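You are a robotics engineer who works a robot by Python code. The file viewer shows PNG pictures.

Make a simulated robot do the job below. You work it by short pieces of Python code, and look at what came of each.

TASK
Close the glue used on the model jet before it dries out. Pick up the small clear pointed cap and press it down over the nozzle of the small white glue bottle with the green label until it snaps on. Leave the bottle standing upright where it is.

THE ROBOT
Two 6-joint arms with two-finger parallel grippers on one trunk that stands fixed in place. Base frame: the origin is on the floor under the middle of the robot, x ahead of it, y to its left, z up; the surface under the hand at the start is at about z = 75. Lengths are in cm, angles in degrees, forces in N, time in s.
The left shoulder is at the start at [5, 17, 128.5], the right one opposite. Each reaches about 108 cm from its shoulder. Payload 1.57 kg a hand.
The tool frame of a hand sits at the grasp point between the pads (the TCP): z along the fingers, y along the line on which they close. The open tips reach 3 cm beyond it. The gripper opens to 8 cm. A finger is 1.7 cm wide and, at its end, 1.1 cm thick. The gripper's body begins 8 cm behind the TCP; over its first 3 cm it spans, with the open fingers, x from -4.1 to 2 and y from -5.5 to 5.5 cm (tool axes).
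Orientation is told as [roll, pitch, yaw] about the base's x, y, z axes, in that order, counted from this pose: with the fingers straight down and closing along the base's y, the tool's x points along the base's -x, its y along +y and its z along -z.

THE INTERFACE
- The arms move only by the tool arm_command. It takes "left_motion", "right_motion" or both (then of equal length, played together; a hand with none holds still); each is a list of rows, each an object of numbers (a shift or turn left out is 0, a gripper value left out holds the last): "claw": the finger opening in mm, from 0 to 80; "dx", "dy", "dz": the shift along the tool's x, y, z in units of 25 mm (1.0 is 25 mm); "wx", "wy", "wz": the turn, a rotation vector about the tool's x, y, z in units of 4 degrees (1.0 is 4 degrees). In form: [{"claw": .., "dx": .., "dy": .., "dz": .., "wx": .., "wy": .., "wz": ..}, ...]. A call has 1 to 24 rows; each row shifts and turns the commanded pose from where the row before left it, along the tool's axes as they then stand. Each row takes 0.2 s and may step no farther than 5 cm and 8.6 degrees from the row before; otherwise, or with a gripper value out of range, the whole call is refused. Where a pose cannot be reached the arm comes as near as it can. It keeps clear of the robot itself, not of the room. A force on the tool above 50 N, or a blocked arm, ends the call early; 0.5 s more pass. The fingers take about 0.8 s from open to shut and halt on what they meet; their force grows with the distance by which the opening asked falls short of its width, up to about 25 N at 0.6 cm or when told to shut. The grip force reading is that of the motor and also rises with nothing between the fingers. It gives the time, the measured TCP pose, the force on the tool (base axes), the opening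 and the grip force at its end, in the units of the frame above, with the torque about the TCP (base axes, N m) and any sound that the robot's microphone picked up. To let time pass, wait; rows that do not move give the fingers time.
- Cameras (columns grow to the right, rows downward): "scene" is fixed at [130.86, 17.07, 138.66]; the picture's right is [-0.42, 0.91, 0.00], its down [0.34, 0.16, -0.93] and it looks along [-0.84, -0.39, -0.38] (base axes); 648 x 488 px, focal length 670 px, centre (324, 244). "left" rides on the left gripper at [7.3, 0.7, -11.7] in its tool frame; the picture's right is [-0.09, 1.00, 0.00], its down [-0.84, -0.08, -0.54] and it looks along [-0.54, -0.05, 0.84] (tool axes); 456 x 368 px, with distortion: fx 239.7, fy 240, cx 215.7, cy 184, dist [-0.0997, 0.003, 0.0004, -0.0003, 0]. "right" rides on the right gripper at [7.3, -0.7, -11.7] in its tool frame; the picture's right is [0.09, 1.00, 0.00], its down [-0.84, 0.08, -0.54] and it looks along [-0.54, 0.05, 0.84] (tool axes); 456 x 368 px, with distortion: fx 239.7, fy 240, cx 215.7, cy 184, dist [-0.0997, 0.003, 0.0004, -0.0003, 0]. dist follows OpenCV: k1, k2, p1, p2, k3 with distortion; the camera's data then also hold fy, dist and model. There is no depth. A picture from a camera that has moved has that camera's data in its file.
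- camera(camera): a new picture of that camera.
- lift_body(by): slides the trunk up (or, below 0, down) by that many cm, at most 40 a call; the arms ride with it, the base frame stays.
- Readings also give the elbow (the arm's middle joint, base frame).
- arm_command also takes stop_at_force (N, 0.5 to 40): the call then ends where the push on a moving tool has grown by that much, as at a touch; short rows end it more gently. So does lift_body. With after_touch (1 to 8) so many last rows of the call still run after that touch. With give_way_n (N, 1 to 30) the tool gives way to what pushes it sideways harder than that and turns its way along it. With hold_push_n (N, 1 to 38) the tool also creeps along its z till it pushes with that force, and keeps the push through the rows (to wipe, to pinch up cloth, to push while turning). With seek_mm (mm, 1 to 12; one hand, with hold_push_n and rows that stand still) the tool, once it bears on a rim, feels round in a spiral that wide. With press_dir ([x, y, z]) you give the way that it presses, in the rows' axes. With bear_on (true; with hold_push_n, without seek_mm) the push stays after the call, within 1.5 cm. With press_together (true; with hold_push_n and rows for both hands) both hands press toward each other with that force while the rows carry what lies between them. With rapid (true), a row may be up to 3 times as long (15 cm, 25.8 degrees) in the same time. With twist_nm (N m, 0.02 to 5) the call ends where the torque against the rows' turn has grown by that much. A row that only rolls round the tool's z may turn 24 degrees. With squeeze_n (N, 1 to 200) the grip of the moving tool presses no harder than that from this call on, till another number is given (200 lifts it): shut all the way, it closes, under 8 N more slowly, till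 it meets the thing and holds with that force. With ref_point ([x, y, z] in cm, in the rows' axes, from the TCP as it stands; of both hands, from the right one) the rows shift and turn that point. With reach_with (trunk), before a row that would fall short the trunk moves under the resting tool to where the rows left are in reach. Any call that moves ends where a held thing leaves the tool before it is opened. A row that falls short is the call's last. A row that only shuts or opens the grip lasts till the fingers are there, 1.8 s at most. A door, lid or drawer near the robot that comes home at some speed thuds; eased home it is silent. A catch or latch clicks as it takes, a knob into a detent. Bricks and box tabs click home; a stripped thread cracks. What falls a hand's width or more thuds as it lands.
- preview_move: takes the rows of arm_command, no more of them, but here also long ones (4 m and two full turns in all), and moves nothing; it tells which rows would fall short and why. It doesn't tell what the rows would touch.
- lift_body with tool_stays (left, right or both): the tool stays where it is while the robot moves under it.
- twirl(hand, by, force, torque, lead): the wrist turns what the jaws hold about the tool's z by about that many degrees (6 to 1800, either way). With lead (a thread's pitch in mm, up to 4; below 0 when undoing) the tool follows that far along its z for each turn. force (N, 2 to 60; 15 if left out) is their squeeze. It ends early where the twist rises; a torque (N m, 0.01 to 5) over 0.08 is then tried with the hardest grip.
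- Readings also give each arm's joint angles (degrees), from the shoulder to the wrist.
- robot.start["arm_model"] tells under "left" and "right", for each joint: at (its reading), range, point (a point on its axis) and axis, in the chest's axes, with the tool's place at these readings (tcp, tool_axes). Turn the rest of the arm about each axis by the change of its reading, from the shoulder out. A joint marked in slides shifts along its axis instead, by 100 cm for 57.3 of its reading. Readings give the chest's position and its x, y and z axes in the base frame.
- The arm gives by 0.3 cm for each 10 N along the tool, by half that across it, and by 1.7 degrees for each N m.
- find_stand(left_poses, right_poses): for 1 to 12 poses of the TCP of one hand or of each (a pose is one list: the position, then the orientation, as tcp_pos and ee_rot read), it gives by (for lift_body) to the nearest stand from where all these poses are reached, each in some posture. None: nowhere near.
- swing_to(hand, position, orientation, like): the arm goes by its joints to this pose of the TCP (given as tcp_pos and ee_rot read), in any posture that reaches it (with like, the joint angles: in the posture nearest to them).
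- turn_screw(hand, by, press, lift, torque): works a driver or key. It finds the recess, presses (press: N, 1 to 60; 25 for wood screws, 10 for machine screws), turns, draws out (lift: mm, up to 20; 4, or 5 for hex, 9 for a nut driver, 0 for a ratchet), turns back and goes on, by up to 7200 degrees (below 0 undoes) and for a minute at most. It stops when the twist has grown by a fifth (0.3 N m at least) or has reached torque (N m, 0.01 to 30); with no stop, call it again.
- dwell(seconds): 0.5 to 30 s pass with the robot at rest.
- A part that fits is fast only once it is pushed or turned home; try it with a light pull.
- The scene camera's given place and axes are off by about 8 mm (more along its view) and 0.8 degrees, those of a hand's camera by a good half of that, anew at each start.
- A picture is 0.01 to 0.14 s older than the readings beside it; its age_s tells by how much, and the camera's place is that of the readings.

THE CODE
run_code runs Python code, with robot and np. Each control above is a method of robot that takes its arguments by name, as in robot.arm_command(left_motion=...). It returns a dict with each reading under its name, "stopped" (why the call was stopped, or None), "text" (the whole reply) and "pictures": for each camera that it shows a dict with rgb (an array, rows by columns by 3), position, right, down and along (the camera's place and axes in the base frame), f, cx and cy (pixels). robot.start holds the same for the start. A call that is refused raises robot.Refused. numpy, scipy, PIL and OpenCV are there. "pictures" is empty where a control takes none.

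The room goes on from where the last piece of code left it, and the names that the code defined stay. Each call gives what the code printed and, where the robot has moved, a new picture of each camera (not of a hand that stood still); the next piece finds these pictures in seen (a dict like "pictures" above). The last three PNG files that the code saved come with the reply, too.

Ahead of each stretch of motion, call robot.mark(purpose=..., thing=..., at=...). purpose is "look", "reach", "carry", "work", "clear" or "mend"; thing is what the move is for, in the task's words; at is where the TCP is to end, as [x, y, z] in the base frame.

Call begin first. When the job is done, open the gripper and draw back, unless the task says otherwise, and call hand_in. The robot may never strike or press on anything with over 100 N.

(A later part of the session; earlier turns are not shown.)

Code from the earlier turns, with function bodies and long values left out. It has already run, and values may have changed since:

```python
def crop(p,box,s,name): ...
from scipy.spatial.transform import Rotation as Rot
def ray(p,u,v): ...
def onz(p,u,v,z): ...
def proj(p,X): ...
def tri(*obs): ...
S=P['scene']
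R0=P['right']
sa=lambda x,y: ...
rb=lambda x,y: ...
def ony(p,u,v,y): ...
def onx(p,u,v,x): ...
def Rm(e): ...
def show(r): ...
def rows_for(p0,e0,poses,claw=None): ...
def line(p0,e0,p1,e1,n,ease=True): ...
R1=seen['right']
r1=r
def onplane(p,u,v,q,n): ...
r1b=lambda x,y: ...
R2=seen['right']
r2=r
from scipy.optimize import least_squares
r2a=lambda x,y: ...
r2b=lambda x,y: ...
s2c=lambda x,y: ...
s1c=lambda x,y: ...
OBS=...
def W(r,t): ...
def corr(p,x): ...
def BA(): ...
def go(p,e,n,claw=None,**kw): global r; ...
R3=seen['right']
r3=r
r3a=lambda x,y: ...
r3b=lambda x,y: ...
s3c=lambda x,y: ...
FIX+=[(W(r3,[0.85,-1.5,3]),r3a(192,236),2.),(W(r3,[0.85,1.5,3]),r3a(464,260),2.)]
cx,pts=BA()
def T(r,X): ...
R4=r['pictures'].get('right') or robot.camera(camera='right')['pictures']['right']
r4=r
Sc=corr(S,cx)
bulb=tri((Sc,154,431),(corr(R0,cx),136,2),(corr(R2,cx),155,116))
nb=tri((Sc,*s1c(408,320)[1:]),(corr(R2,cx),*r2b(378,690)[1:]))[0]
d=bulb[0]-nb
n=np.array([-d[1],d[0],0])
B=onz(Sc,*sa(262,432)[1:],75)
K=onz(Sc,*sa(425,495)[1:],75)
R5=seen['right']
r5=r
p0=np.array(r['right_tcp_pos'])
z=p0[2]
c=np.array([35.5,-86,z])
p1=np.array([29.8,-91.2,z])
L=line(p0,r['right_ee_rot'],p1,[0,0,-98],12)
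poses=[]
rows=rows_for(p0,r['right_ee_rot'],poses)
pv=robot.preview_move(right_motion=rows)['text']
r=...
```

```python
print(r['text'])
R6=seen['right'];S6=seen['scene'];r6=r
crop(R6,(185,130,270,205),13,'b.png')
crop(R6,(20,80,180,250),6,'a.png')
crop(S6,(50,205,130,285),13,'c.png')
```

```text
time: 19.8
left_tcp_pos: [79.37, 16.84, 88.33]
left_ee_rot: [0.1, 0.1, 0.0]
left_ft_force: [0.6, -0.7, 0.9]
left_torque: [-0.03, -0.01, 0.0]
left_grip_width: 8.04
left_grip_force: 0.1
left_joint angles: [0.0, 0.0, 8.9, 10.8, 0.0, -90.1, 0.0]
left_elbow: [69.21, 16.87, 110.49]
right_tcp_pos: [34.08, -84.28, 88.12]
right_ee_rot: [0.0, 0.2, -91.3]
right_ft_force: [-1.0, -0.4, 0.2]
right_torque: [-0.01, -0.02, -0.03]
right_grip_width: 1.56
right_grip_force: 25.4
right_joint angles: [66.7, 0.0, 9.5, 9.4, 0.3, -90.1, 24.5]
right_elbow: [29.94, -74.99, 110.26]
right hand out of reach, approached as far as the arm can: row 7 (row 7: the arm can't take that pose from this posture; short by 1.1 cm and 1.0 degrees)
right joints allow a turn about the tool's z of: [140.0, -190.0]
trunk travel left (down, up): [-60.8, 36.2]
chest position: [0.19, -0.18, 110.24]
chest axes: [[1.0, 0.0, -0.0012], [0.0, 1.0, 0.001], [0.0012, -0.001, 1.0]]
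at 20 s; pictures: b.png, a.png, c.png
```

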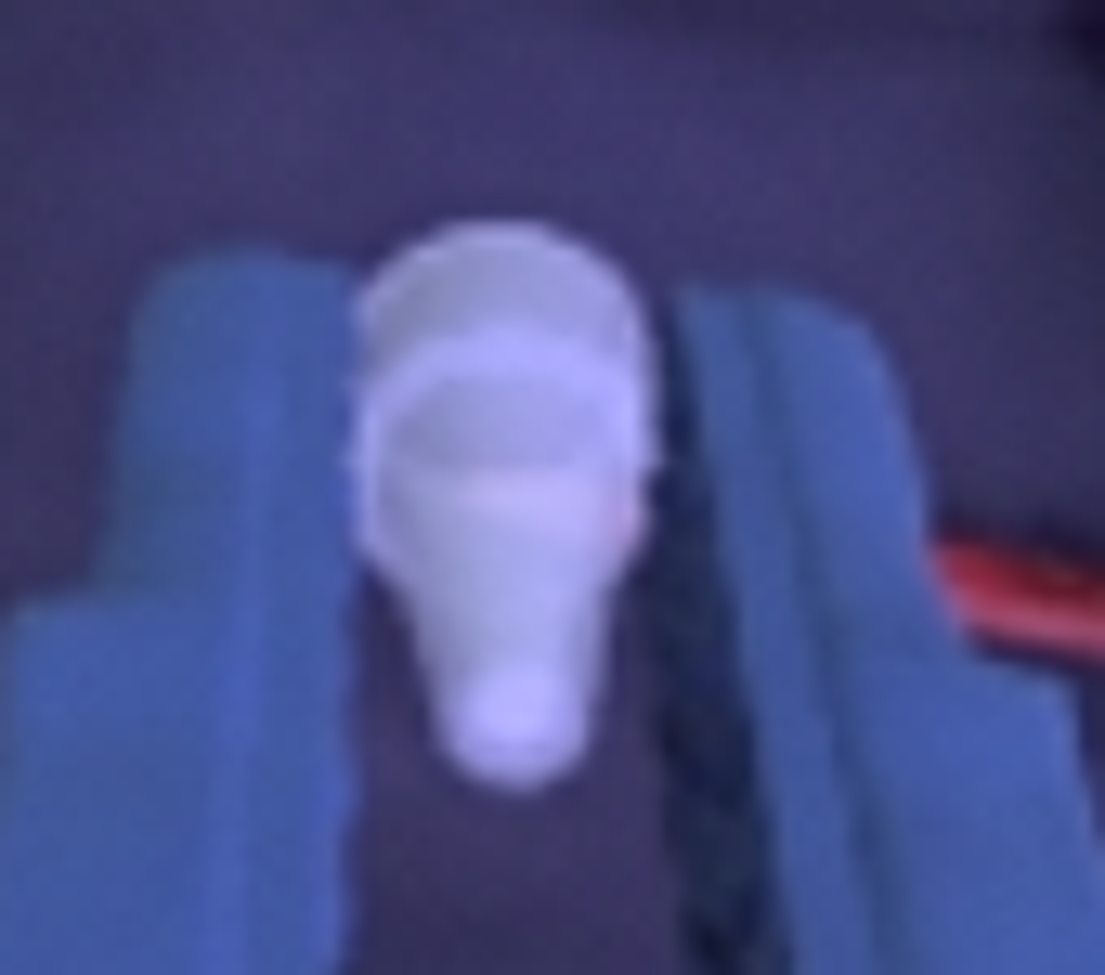

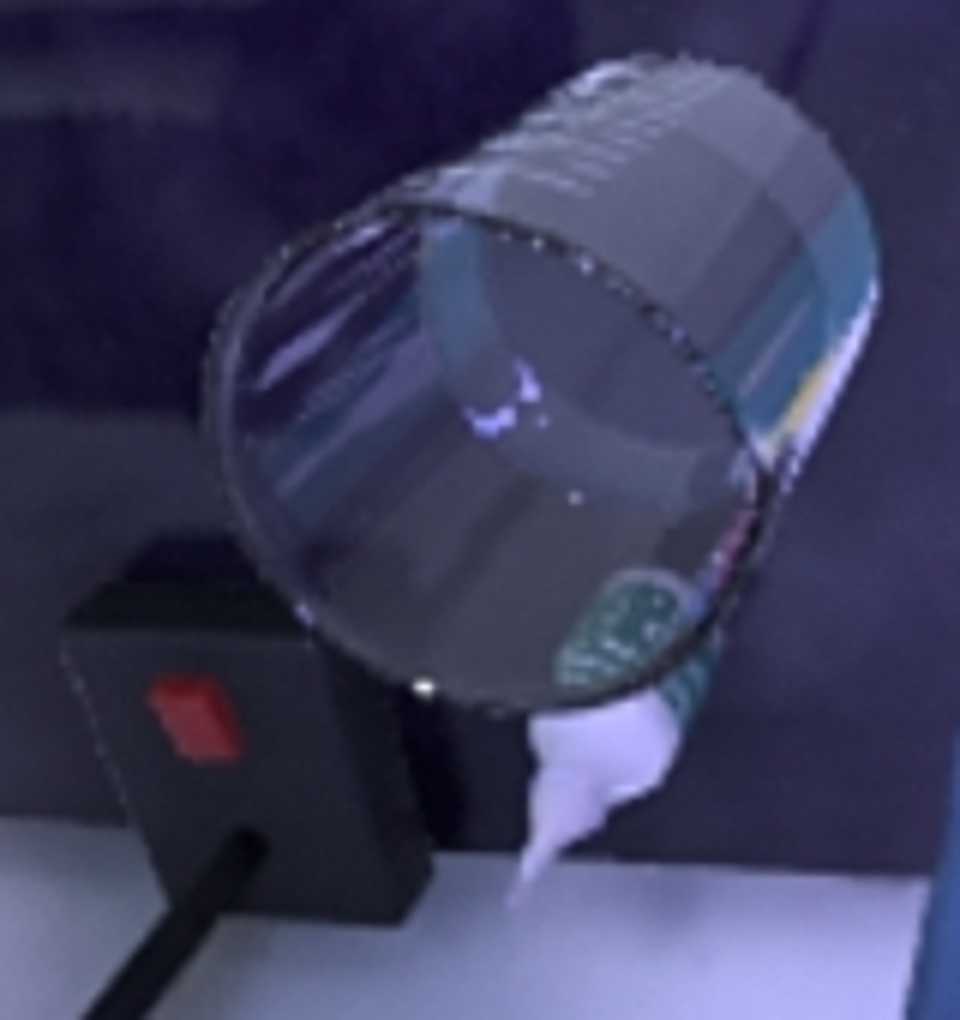

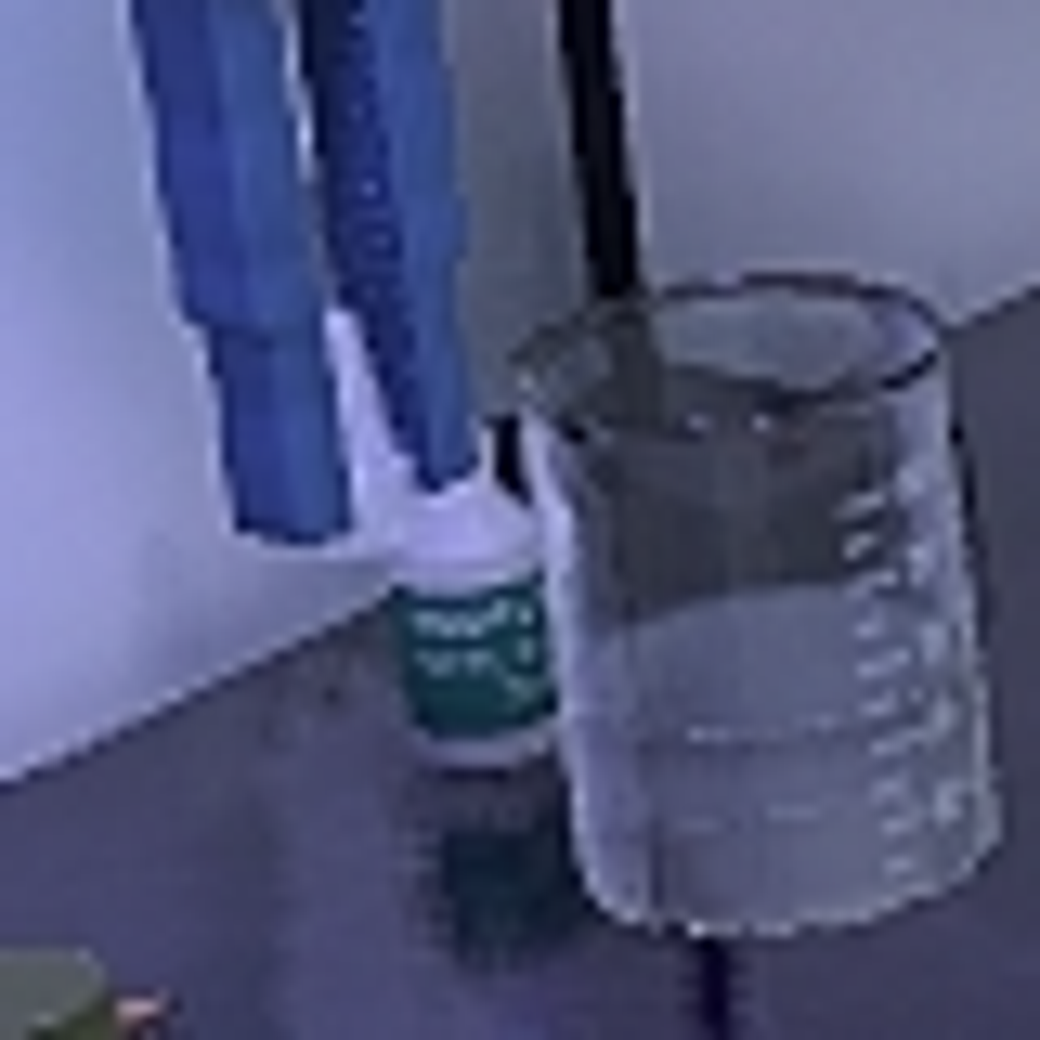

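```python
r6a=lambda x,y:(R6,20+x/6-.5,80+y/6-.5)
r6b=lambda x,y:(R6,185+x/13-.5,130+y/13-.5)
s6c=lambda x,y:(S6,50+x/13-.5,205+y/13-.5)
OBS['noz']=[sa(234,197),r6a(514,903)]
OBS['switch'].append(r6a(192,722))
OBS['neck']=[s1c(408,320),r2b(378,690),r6a(247,845)]
OBS['beak']=[sa(393,228),r6a(480,470)]
del OBS['beak']
FIX.append((W(r6,[0.07,0,-0.15]),s6c(335,315),1.))
cx,pts=BA()
Q=corr(R6,cx)
print('wall',onz(Q,*r6a(700,867)[1:],75),onz(Q,*r6a(60,822)[1:],75))
print('rim',[onz(Q,*r6a(*uv)[1:],84.2) for uv in[(205,400),(400,197),(778,490),(520,715),(700,650)]])
crop(R6,(270,0,380,100),9,'a.png')
```

```text
cam [-0.47 -0.07 -0.06  0.86  0.12 -0.14  0.57 -0.1   2.32  0.09 -0.33 -0.77] sd [0.05 0.07 0.12 0.11 0.14 0.19 0.57 0.47 1.11 0.21 0.26 0.38] rms 0.562296600602975
c1 [ 38.88 -75.54  75.  ] [0.08 0.11 0.17] [ 0.1  0.3  0.2 -0.2  0.   0.1  0.4 -0.1 -0.3  0.3]
c2 [ 39.22 -70.47  75.09] [0.06 0.09 0.17] [-0.  -0.3 -0.2  0.3 -0.   0.1  0.2  0.3 -0.2 -0.5]
c3 [ 46.18 -71.03  74.95] [0.09 0.09 0.16] [ 0.  -0.  -0.2 -0.5 -0.1 -0.3  0.1  0.2  0.4 -0.2]
c4 [ 45.87 -76.05  75.05] [0.11 0.12 0.18] [ 0.1  0.1 -0.2 -0.3  0.   0.2]
red [ 39.69 -74.44  75.02] [0.08 0.11 0.17] [ 0.5  0.3  0.1 -0.1  0.2  0.   0.4  0.3 -0.3  0.2]
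dot [ 35.75 -65.27  75.58] [0.04 0.06 0.17] [-0.  -0.2 -0.3 -0.1  0.   0.2  0.2  0.6 -0.1 -0.6]
y1 [ 43.75 -60.82  75.31] [0.08 0.07 0.18] [-0.4 -0.  -0.2  0.2 -0.2 -0.3]
y2 [ 44.16 -64.28  75.33] [0.08 0.07 0.17] [-0.1  0.1 -0.5  0.1  0.2  0.2 -0.3 -0.1]
pick [ 41.47 -67.79  75.59] [0.07 0.08 0.17] [-0.3 -0.2 -1.  -0.2  0.3 -0.   0.1 -0.2]
brush [ 40.8  -78.63  75.53] [0.09 0.13 0.17] [ 0.4 -0.  -0.3 -0.4  0.5  0.2  0.1 -0.1]
captip [ 37.62 -66.97  78.7 ] [0.05 0.07 0.15] [ 0.3  0.1 -0.2 -0.2  0.1  0.1  0.1 -0.1 -0.   0.1]
capbase [ 37.65 -67.02  74.92] [0.06 0.07 0.17] [-0.2 -0.1  0.7 -0.4  0.3  0.1  0.5  0.2 -0.3  0.2]
switch [ 13.72 -95.16  76.59] [0.26 0.25 0.29] [-0.4  0.3  0.1  0.2 -0.3 -0.2]
capring [ 37.63 -67.01  76.09] [0.05 0.08 0.17] [-0.1 -0.3  0.1  1.   0.3  0.1 -0.  -0.2]
noz [ 23.74 -93.09  83.32] [0.19 0.29 0.3 ] [-0.3 -0.1 -0.1 -0.1]
neck [ 13.87 -98.64  76.45] [0.28 0.3  0.3 ] [-0.3 -0.   0.4 -0.1 -0.4 -0.1]
[array([0.72, 0.3 ]), array([-0.25,  0.52]), array([0.34, 0.44]), array([-0.22, -0.02]), array([1.71, 0.03]), array([-0.4 , -0.28]), array([-1.28, -0.42]), array([ 0.45, -0.75])]
wall [ 23.8  -99.64  75.  ] [  7.93 -99.76  75.  ]
rim [array([ 21.64, -84.22,  84.2 ]), array([ 24.68, -81.59,  84.2 ]), array([ 28.8 , -85.02,  84.2 ]), array([ 24.96, -88.71,  84.2 ]), array([ 27.59, -87.46,  84.2 ])]
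at 20 s; pictures: a.png
```

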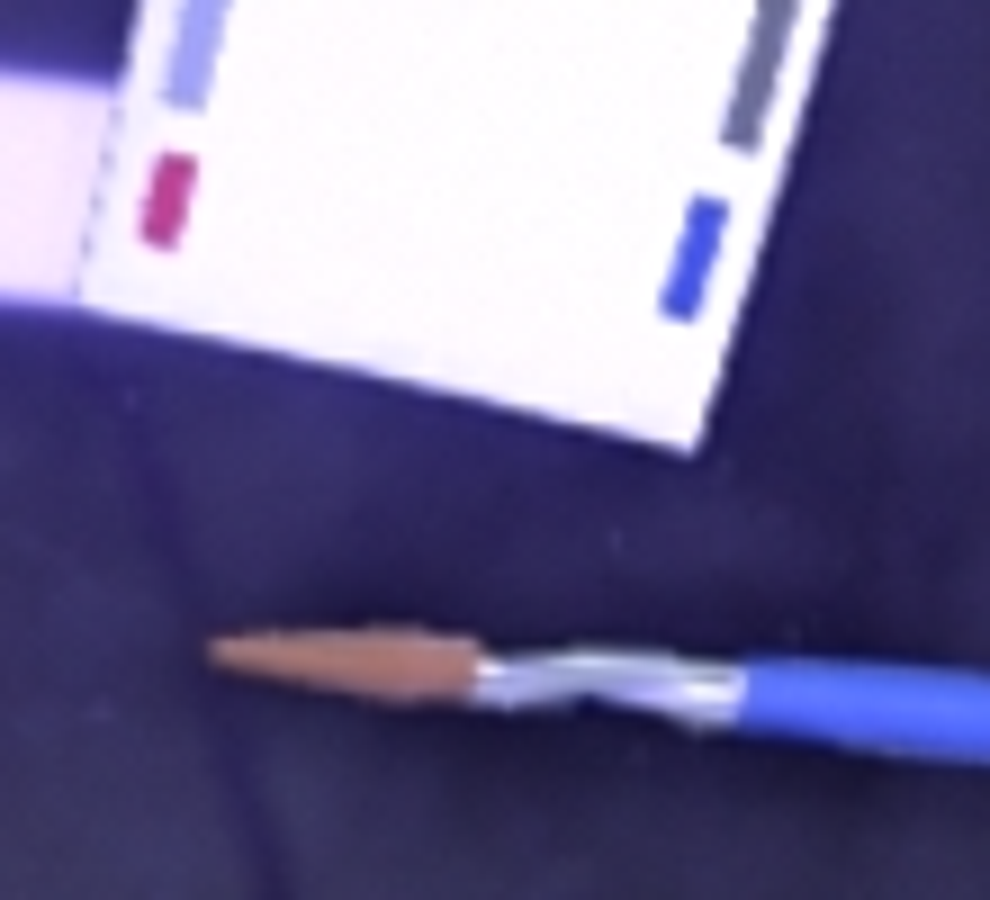

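```python
r6c=lambda x,y:(R6,270+x/9-.5,y/9-.5)
for n,uv in dict(c1=(78,305),c4=(695,458),red=(169,200),brush=(203,651)).items(): OBS[n].append(r6c(*uv))
def curve(c,p1,e1,N,**kw):
    global r
    p0=np.array(r['right_tcp_pos']);c=np.r_[c,p0[2]];p1=np.r_[p1,p0[2]]
    poses=[]
    for i,(q,Qq) in enumerate(line(p0,r['right_ee_rot'],p1,e1,N)):
        s=(i+1)/N;s=s*s*(3-2*s)
        poses.append(((1-s)**2*p0+2*s*(1-s)*c+s*s*p1,Qq))
    r=robot.arm_command(right_motion=rows_for(p0,r['right_ee_rot'],poses),**kw);show(r)
curve([32.2,-91.3],[28.4,-92.6],[0,0,-98],9)
R7=r['pictures'].get('right') or robot.camera(camera='right')['pictures']['right'];r7=r
crop(R7,(110,100,270,220),7,'a.png')
```

```text
{'stopped': None, 'time': 22.1, 'right_tcp_pos': [28.16, -93.0, 88.16], 'right_ee_rot': [0.3, 0.0, -98.0], 'right_ft_force': [0.5, 0.0, -0.4], 'right_torque': [-0.01, 0.04, -0.03], 'right_grip_width': 1.56, 'right_grip_force': 25.1, 'right_joint angles': [73.2, 0.0, 11.3, 11.2, 0.3, -90.0, 24.8], 'right_elbow': [24.73, -82.98, 110.35], "right joints allow a turn about the tool's z of": [0.0, 0.0], 'chest position': [0.18, -0.2, 110.24]}
at 22 s; pictures: scene, right, a.png
```

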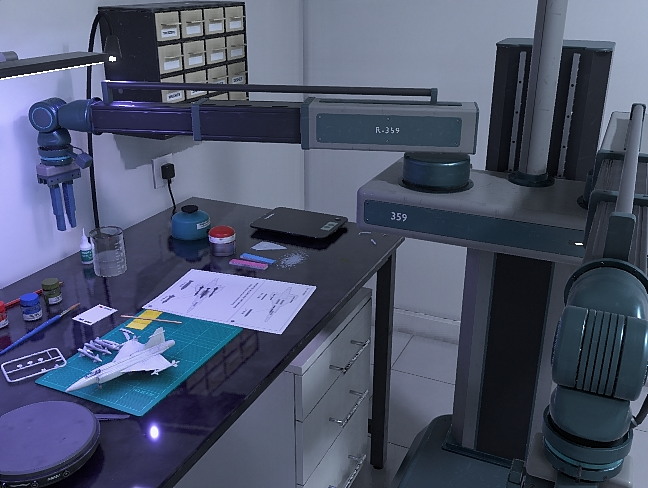

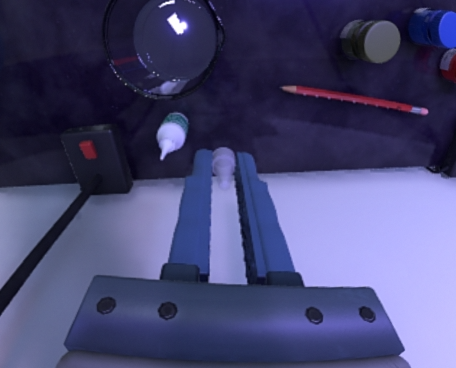

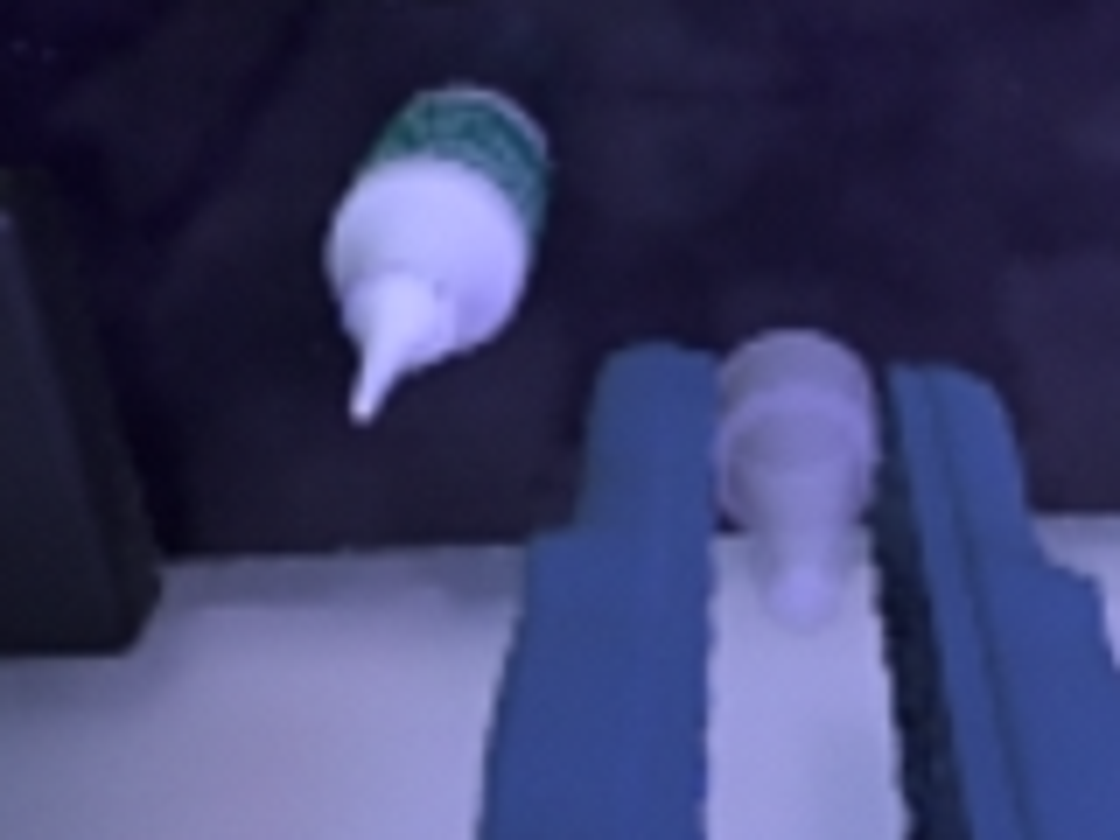

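```python
rr=robot.camera(camera='right');R7=rr['pictures']['right'];show(rr);print(R7['position'],W(r7,[7.3,-0.7,-11.7]))
for pp,q in((R6,r6),(R3,r3),(R2,r2),(R1,r1)): print(pp['position']-W(q,[7.3,-0.7,-11.7]))
S7=seen['scene']
r7a=lambda x,y:(R7,110+x/7-.5,100+y/7-.5)
OBS['noz'].append(r7a(361,413))
cx,pts=BA()
crop(R7,(50,100,200,210),7,'a.png')
crop(S7,(45,195,115,275),13,'c.png')
```

```text
{'stopped': None}
[ 28.33 -85.51  99.93] [ 28.42 -85.67  99.86]
[-0.03  0.1   0.17]
[0.04 0.01 0.08]
[-0.06  0.05  0.19]
[-0.04 -0.19 -0.02]
cam [-0.45 -0.08 -0.1   0.8   0.    0.04  0.36 -0.2   1.14 -0.01 -0.11 -0.58] sd [0.05 0.07 0.11 0.11 0.12 0.11 0.48 0.48 0.86 0.21 0.21 0.35] rms 0.6547415668455834
c1 [ 38.88 -75.69  74.87] [0.05 0.06 0.14] [ 0.   0.3 -0.1 -0.2  0.1  0.2  0.6  0.1 -0.3  0.1 -0.2 -0.2]
c2 [ 39.22 -70.57  74.98] [0.06 0.09 0.17] [ 0.  -0.4 -0.3  0.3  0.1  0.2  0.3  0.4 -0.3 -0.7]
c3 [ 46.23 -71.15  74.86] [0.08 0.08 0.15] [ 0.1 -0.1 -0.3 -0.3  0.1 -0.1  0.2  0.5  0.2 -0.3]
c4 [ 45.91 -76.31  74.86] [0.07 0.08 0.16] [-0.2  0.5 -0.7 -0.2 -0.2  0.   0.1 -0.4]
red [ 39.68 -74.61  74.86] [0.05 0.06 0.14] [ 0.3  0.4 -0.3 -0.1  0.2 -0.1  0.5  0.6 -0.5 -0.   0.2 -0.1]
dot [ 35.74 -65.32  75.46] [0.04 0.07 0.17] [-0.1 -0.2 -0.4 -0.1  0.2  0.2  0.4  0.8 -0.2 -0.5]
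y1 [ 43.81 -60.86  75.17] [0.07 0.06 0.17] [-0.3 -0.  -0.1  0.2 -0.2 -0.2]
y2 [ 44.21 -64.35  75.2 ] [0.07 0.06 0.16] [ 0.   0.  -0.5  0.1  0.4  0.2 -0.2  0. ]
pick [ 41.49 -67.87  75.47] [0.06 0.08 0.17] [-0.2 -0.3 -1.1 -0.2  0.5 -0.1  0.1 -0.1]
brush [ 40.77 -78.88  75.36] [0.06 0.07 0.15] [ 0.1  0.2 -0.9 -0.5  0.4  0.6 -0.4 -0.4  0.5 -0.2]
captip [ 37.63 -67.03  78.62] [0.05 0.07 0.14] [ 0.3  0.  -0.2 -0.1  0.3  0.2  0.2  0.1 -0.2  0.1]
capbase [ 37.66 -67.08  74.8 ] [0.05 0.07 0.16] [-0.2 -0.1  0.7 -0.4  0.5  0.2  0.6  0.4 -0.4  0.1]
switch [ 13.59 -95.14  76.58] [0.24 0.24 0.27] [-0.4  0.2  0.4  0.1 -0.5 -0.1]
capring [ 37.64 -67.08  75.98] [0.05 0.08 0.16] [-0.3 -0.2  0.2  1.2  0.4  0.2 -0.1 -0.2]
noz [ 23.39 -93.28  83.14] [0.11 0.11 0.2 ] [ 0.2  0.2 -1.9 -0.1  0.8  0.2]
neck [ 13.73 -98.63  76.44] [0.27 0.3  0.3 ] [-0.3 -0.2  0.7 -0.2 -0.5 -0. ]
[array([0.86, 0.3 ]), array([-0.24,  0.33]), array([0.42, 0.29]), array([-0.11, -0.14]), array([ 1.96, -0.13]), array([-0.27, -0.29]), array([-1.26, -0.59]), array([ 0.62, -0.48])]
at 22 s; pictures: a.png, c.png
```

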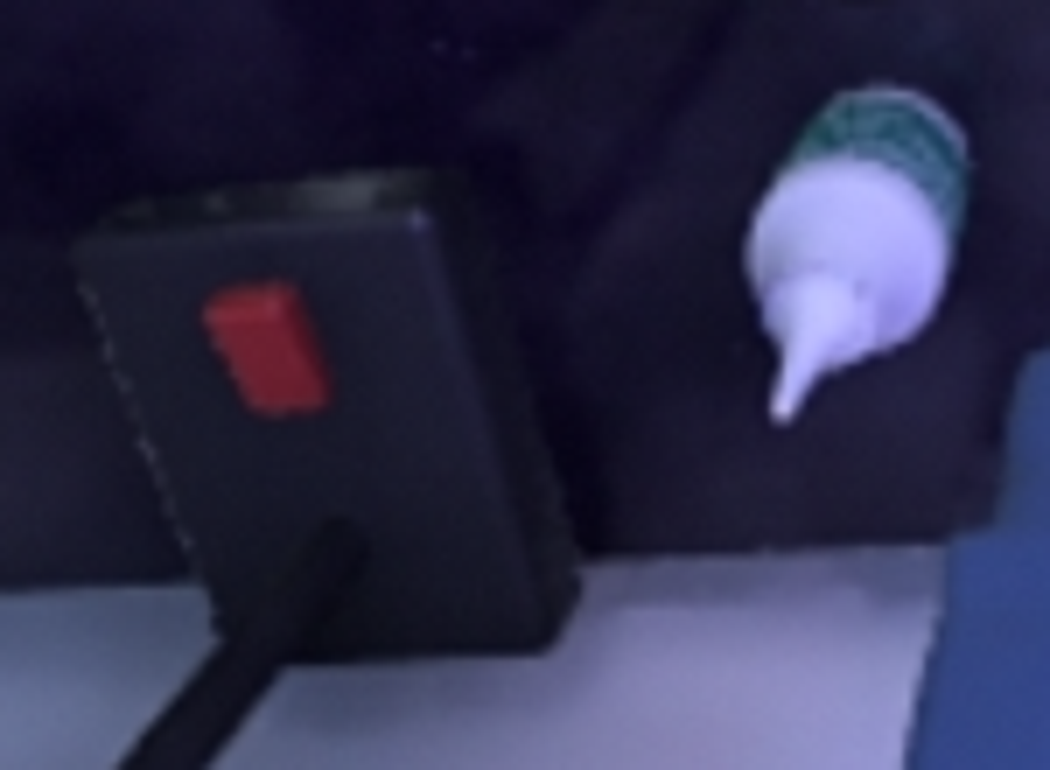

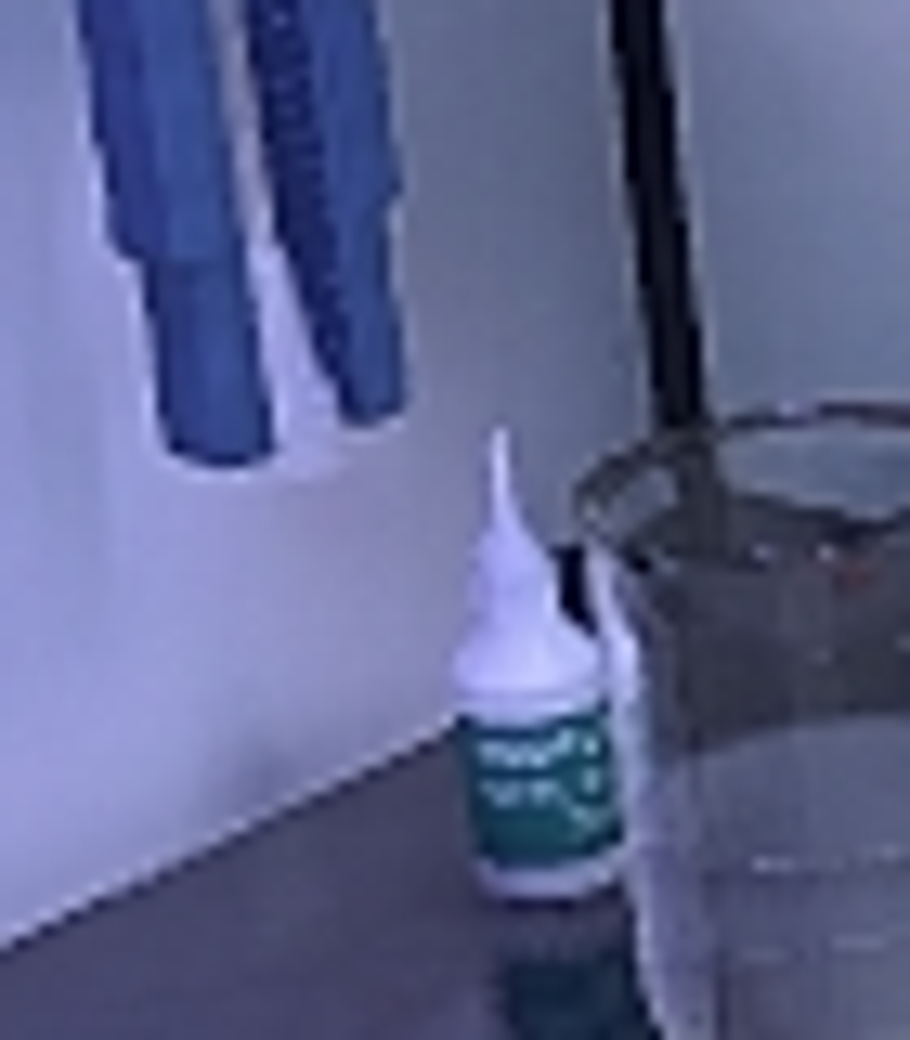

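```python
robot.mark(purpose='carry',thing='small clear pointed cap',at=[23.42,-93.28,88.15])
go([23.42,-93.28],[0,0,-98],6)
R8=robot.camera(camera='right')['pictures']['right'];S8=robot.camera(camera='scene')['pictures']['scene'];r8=r
crop(R8,(180,100,270,200),10,'a.png')
crop(S8,(55,195,115,275),13,'c.png')
```

```text
{'stopped': None, 'time': 23.3, 'right_tcp_pos': [24.73, -93.07, 88.21], 'right_ee_rot': [-0.1, -0.1, -98.1], 'right_ft_force': [-0.4, 0.1, 0.8], 'right_torque': [-0.01, -0.02, -0.01], 'right_grip_width': 1.56, 'right_grip_force': 24.9, 'right_joint angles': [75.4, 0.0, 11.0, 11.0, -0.2, -89.9, 22.6], 'right_elbow': [22.18, -83.19, 110.46], 'right hand out of reach, approached as far as the arm can': "row 5 (row 5: the arm can't take that pose from this posture; short by 0.9 cm and 0.0 degrees)", "right joints allow a turn about the tool's z of": [150.0, -190.0], 'chest position': [0.18, -0.2, 110.24]}
at 23 s; pictures: scene, right, a.png, c.png
```

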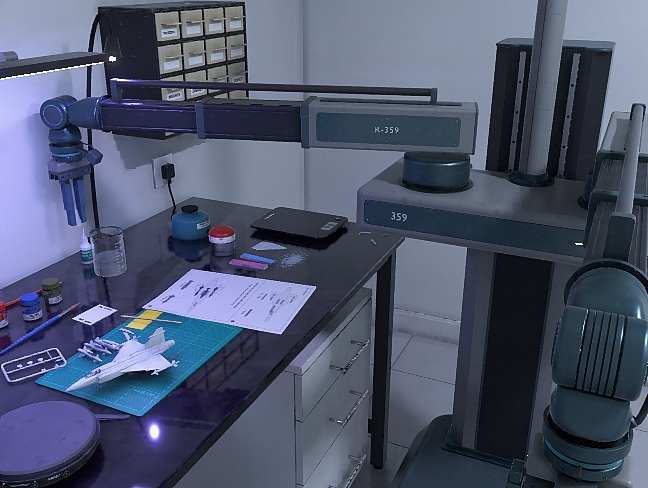

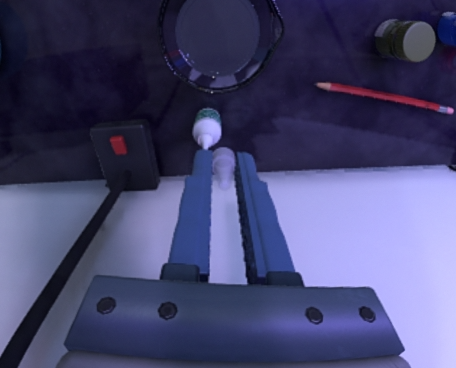

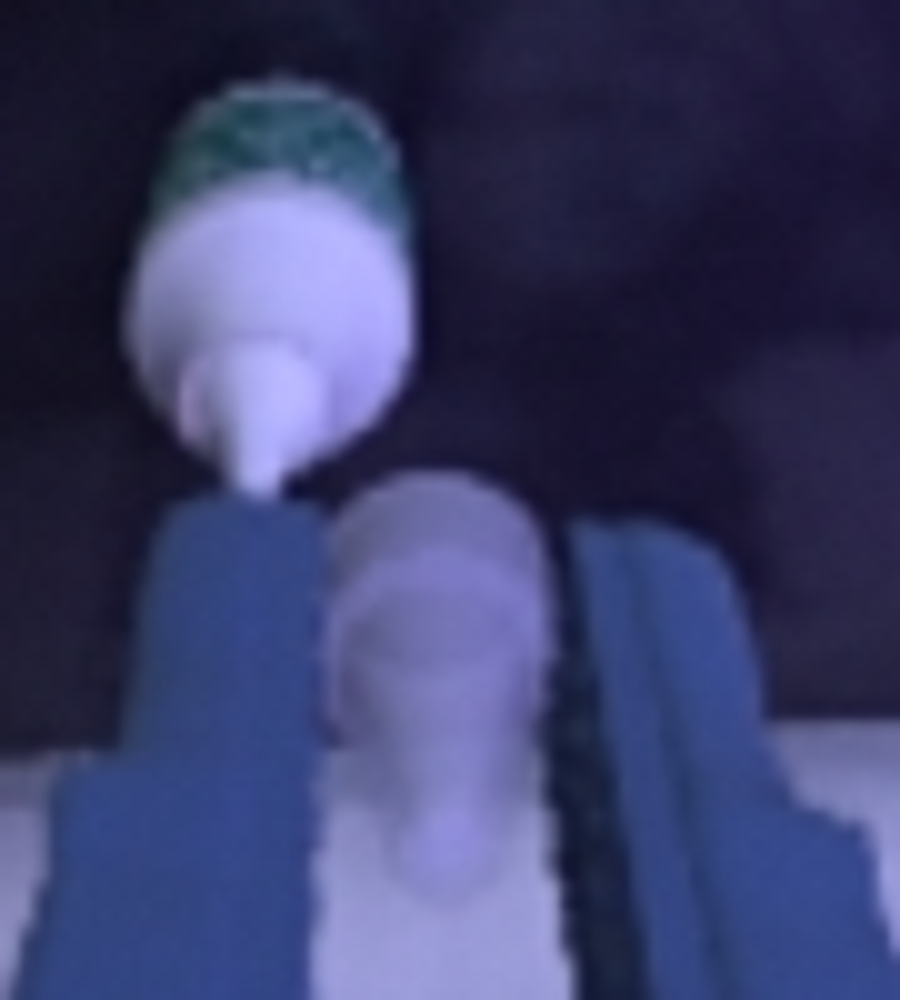

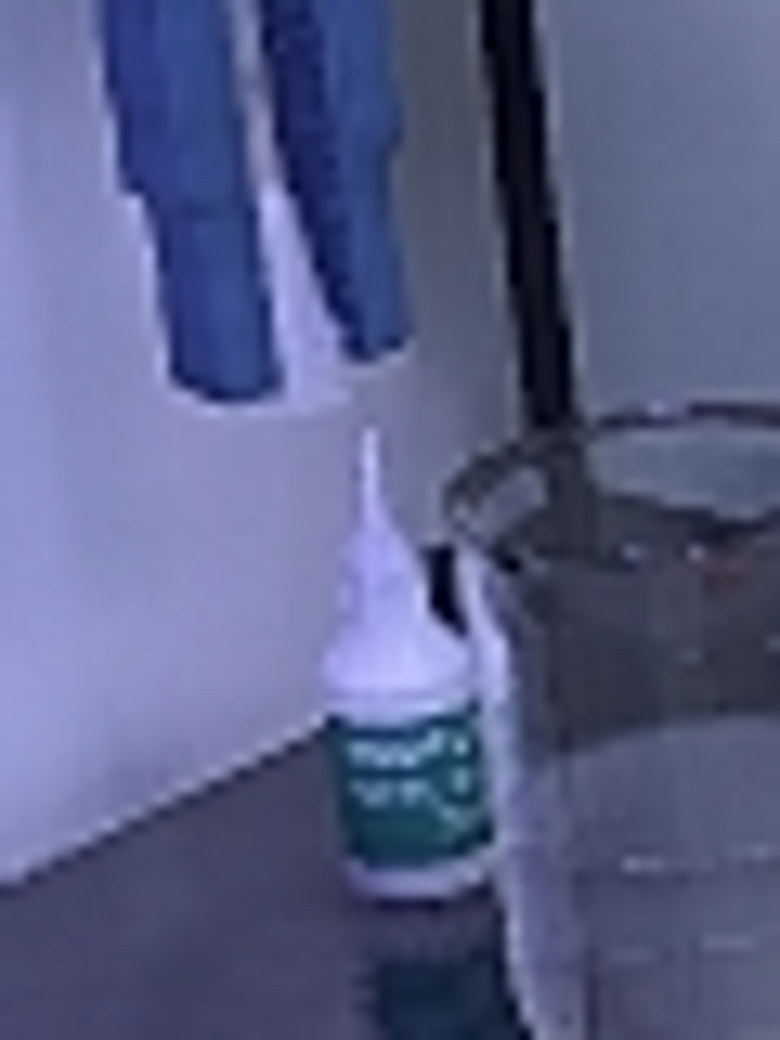

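```python
im=np.hstack([S['rgb'][0:170,30:150],S8['rgb'][0:170,30:150]]);crop(im,(0,0,240,170),5,'c.png')
# hand camera in the tool frame
def toolcam():
    pos=[];Ms=[]
    for pp,q in((R0,robot.start),(R1,r1),(R2,r2),(R3,r3),(R4,r4),(R5,r5),(R6,r6),(R7,r7),(R8,r8)):
        pos.append(T(q,pp['position']));Ms.append(Rm(q['right_ee_rot']).T@np.array([pp['right'],pp['down'],pp['along']]).T)
    print(np.array(pos),np.array([Rot.from_matrix(Ms[0].T@m).as_rotvec(degrees=True) for m in Ms]))
    M=Rot.from_matrix(Ms).mean().as_matrix();c=dict(R8);c['position']=np.mean(pos,0);c['right'],c['down'],c['along']=M.T
    return c
TC0=toolcam();TC=corr(TC0,cx)
r8a=lambda x,y:(180+x/10-.5,100+y/10-.5)
def circ(P,r0=None):
    P=np.array(P)[:,:2]
    s=least_squares(lambda x:np.r_[np.linalg.norm(P-x[:2],axis=1)-x[2],0 if r0 is None else 10*(x[2]-r0)],np.r_[P.mean(0)-[.5,0],1]);return s.x
print('cap rim',circ([onz(TC,*r8a(*uv),3.6) for uv in[(440,468),(380,484),(340,518),(500,484),(538,527)]],0.85))
print('cap rim6',circ([onz(TC,*r6b(*uv)[1:],3.6) for uv in[(500,217),(420,240),(362,295),(590,246),(640,305)]],0.85))
print('cap tip',onz(TC,*r6b(514,725)[1:],-0.1),onz(TC,*r8a(445,855),-0.1),'ring',onz(TC,*r8a(440,660),2.5))
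print('tips',onz(TC,*r8a(330,505),3),onz(TC,*r8a(570,520),3))
print('base',circ([onz(TC,*r8a(*uv),13.1) for uv in[(280,78),(215,94),(178,130),(350,96),(393,145)]],1.33))
print('shoulder',circ([onz(TC,*r8a(*uv),9.2) for uv in[(122,320),(140,385),(165,420),(417,320),(400,385),(355,438)]]))
print('neck',onz(TC,*r8a(180,410),7.3),onz(TC,*r8a(335,410),7.3))
b7=circ([onz(TC,*r7a(*uv)[1:],13.1) for uv in[(465,82),(420,92),(510,97),(542,135)]],1.33);print('base7',b7,W(r7,[b7[0],b7[1],13.1]))
print(T(r8,pts['noz']))
print(robot.preview_move(right_motion=[{'dy':-.2}]*3)['text'])
```

```text
[[  7.25  -0.64 -11.82]
 [  7.34  -0.89 -11.68]
 [  7.35  -0.76 -11.89]
 [  7.3   -0.66 -11.78]
 [  7.34  -0.6  -11.86]
 [  7.33  -0.59 -11.82]
 [  7.4   -0.74 -11.87]
 [  7.44  -0.81 -11.77]
 [  7.3   -0.68 -11.91]] [[-0.   -0.   -0.  ]
 [-0.04  0.02 -0.09]
 [ 0.12 -0.    0.06]
 [ 0.05 -0.05  0.11]
 [ 0.1   0.09 -0.  ]
 [ 0.09  0.04  0.04]
 [-0.04  0.3   0.03]
 [ 0.25 -0.02 -0.03]
 [ 0.08 -0.01 -0.05]]
cap rim [0.06 0.05 0.85]
cap rim6 [0.06 0.03 0.85]
cap tip [ 0.06  0.   -0.1 ] [ 0.07  0.   -0.1 ] ring [-0.01  0.05  2.5 ]
tips [ 0.83 -0.77  3.  ] [0.87 0.86 3.  ]
base [-0.21 -1.3   1.33]
shoulder [-0.18 -1.31  1.35]
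neck [-0.31 -2.    7.3 ] [-0.19 -0.69  7.3 ]
base7 [-0.92 -4.66  1.33] [ 23.48 -93.27  75.04]
[-0.39 -1.29  5.07]
every row is in reach
at 23 s; pictures: scene, c.png
```

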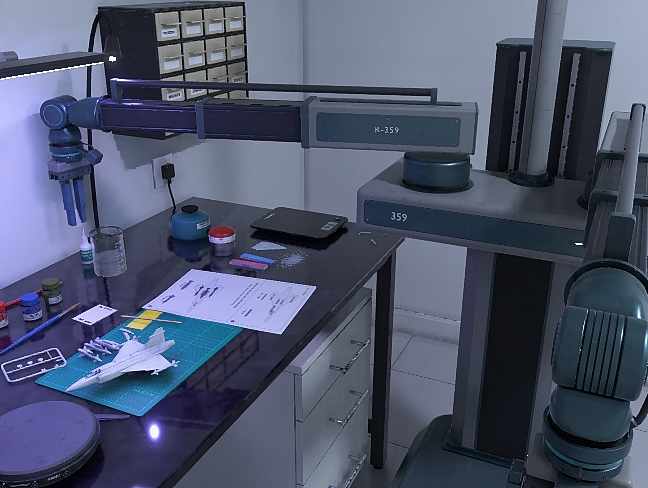

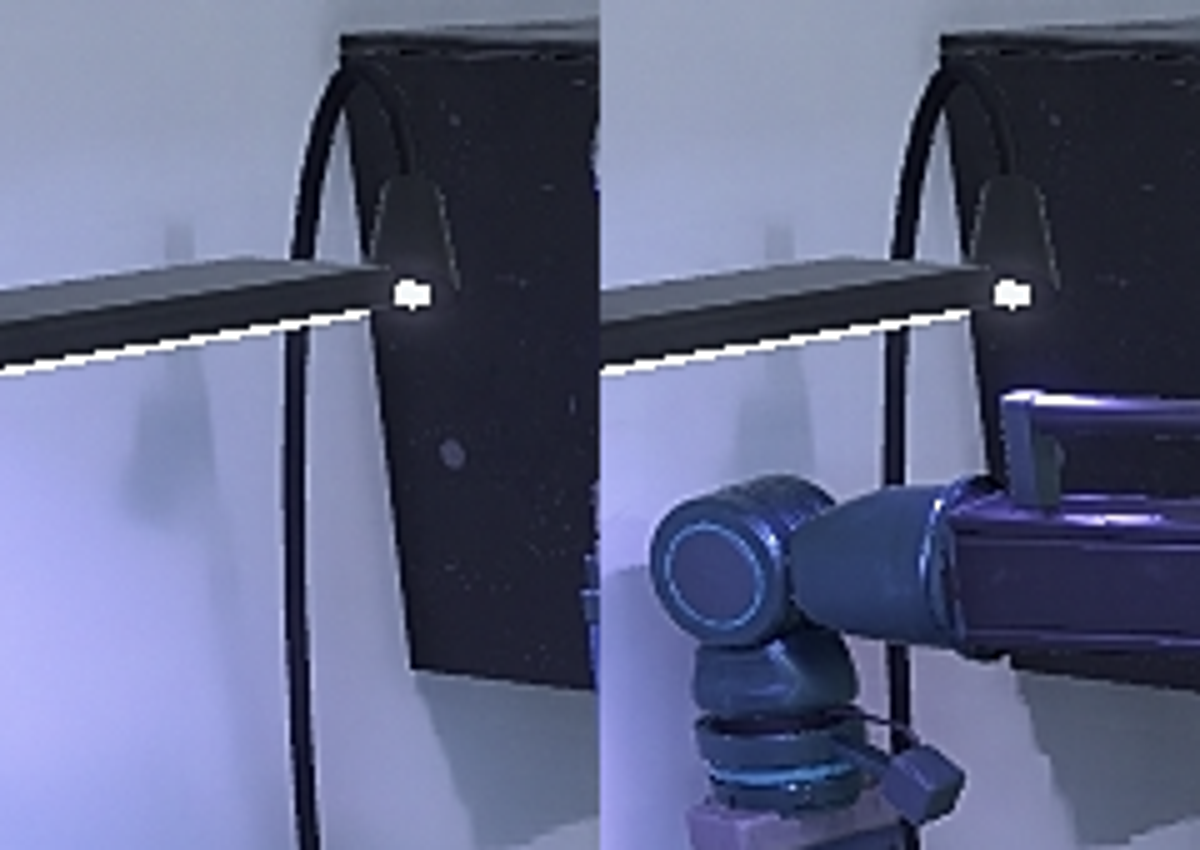

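```python
rows=[{'dx':-0.27/2.5*f,'dy':-1.36/2.5*f} for f in(.3,.45,.25)]
pv=robot.preview_move(right_motion=rows)['text'];print(pv)
def look():
    return robot.camera(camera='right')['pictures']['right'],robot.camera(camera='scene')['pictures']['scene']
if 'every row' in pv:
    r=robot.arm_command(right_motion=rows);show(r)
R9,S9=look();r9=r
crop(R9,(180,100,270,200),10,'a.png')
crop(S9,(55,195,115,275),13,'c.png')
```

```text
every row is in reach
{'stopped': None, 'time': 24.4, 'right_tcp_pos': [23.34, -93.17, 88.22], 'right_ee_rot': [-0.1, -0.1, -98.1], 'right_ft_force': [0.0, -0.5, 0.6], 'right_torque': [0.03, 0.02, 0.0], 'right_grip_width': 1.56, 'right_grip_force': 25.0, 'right_joint angles': [76.4, 0.0, 10.9, 10.9, -0.2, -89.9, 21.7], 'right_elbow': [21.08, -83.07, 110.37], "right joints allow a turn about the tool's z of": [150.0, -190.0], 'chest position': [0.17, -0.2, 110.24]}
at 24 s; pictures: scene, right, a.png, c.png
```

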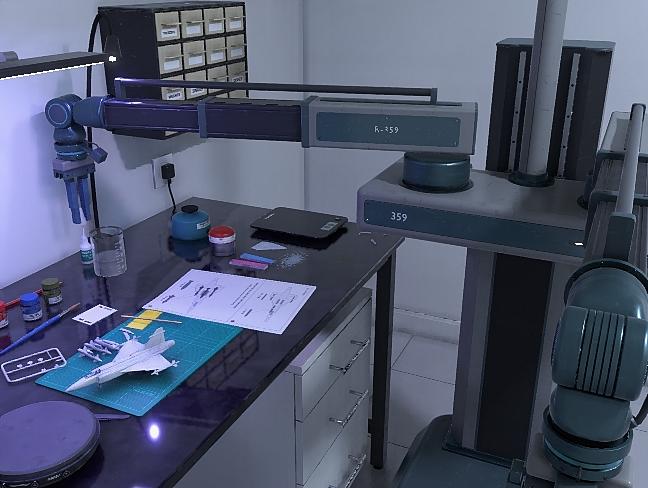

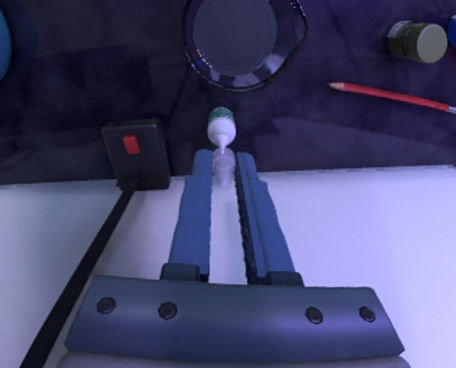

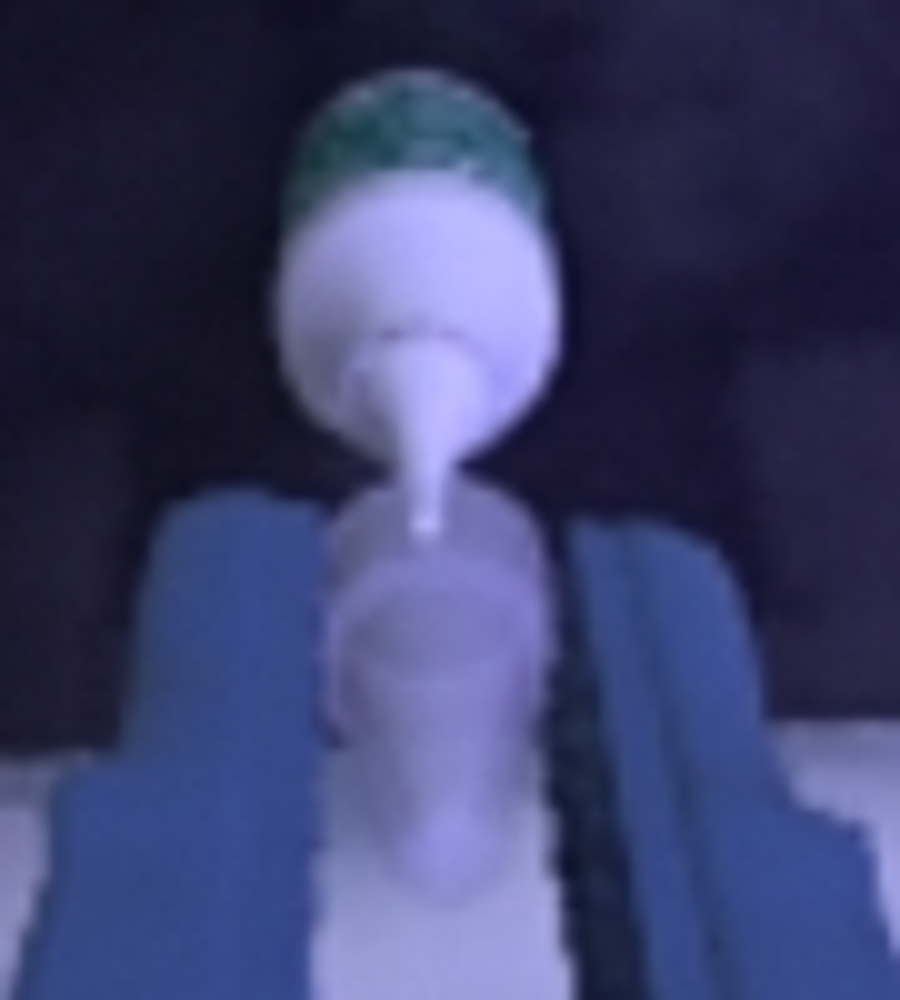

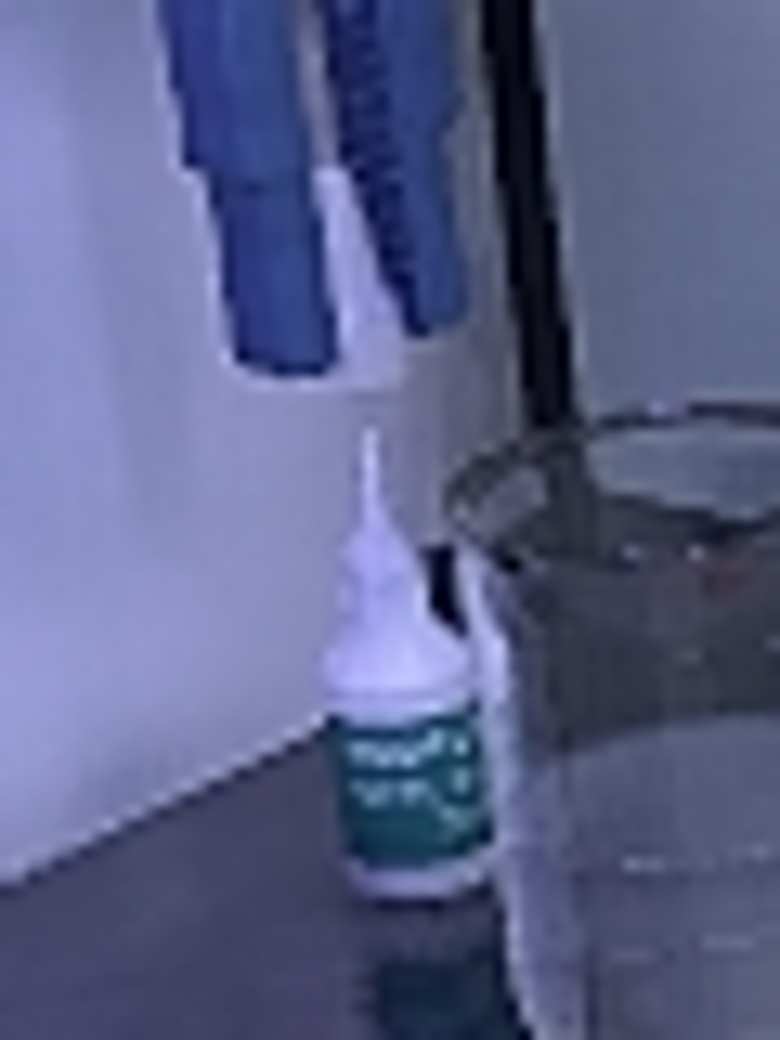

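```python
print('base',circ([onz(TC,*r8a(*uv),13.15) for uv in[(415,66),(350,85),(310,125),(485,88),(528,138)]],1.33))
print('shoulder',circ([onz(TC,*r8a(*uv),9.2) for uv in[(274,310),(288,378),(325,428),(565,310),(548,378),(500,432)]]))
print('tip',onz(TC,*r8a(427,526),5.0))
Sc=corr(S,cx)
for uv in[(370,428),(385,555),(390,600),(392,625),(400,665)]: print(uv,ony(Sc,55+uv[0]/13-.5,195+uv[1]/13-.5,-93.25))
robot.mark(purpose='work',thing='small clear pointed cap onto the glue bottle nozzle',at=[23.35,-93.2,83.7])
r=robot.lift_body(by=-2.9,stop_at_force=3);show(r)
R10,S10=look();r10=r
crop(R10,(180,100,270,200),10,'a.png')
crop(S10,(55,195,115,275),13,'c.png')
```

```text
base [0.01 0.09 1.33]
shoulder [-0.02  0.05  1.33]
tip [-0.16  0.04  5.  ]
(370, 428) [ 23.44 -93.25  83.26]
(385, 555) [ 23.5  -93.25  80.88]
(390, 600) [ 23.53 -93.25  80.03]
(392, 625) [ 23.56 -93.25  79.57]
(400, 665) [ 23.5  -93.25  78.78]
{'stopped': None, 'time': 26.7, 'right_tcp_pos': [23.42, -93.07, 85.33], 'right_ee_rot': [-0.1, -0.1, -98.1], 'right_ft_force': [0.5, 0.2, 1.2], 'right_torque': [0.04, 0.02, 0.02], 'right_grip_width': 1.56, 'right_grip_force': 25.1, 'right_joint angles': [76.4, 0.0, 11.0, 10.9, -0.2, -89.9, 21.7], 'right_elbow': [20.95, -83.31, 107.41], 'chest position': [0.18, -0.25, 107.35]}
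at 27 s; pictures: scene, right, left, a.png, c.png
```

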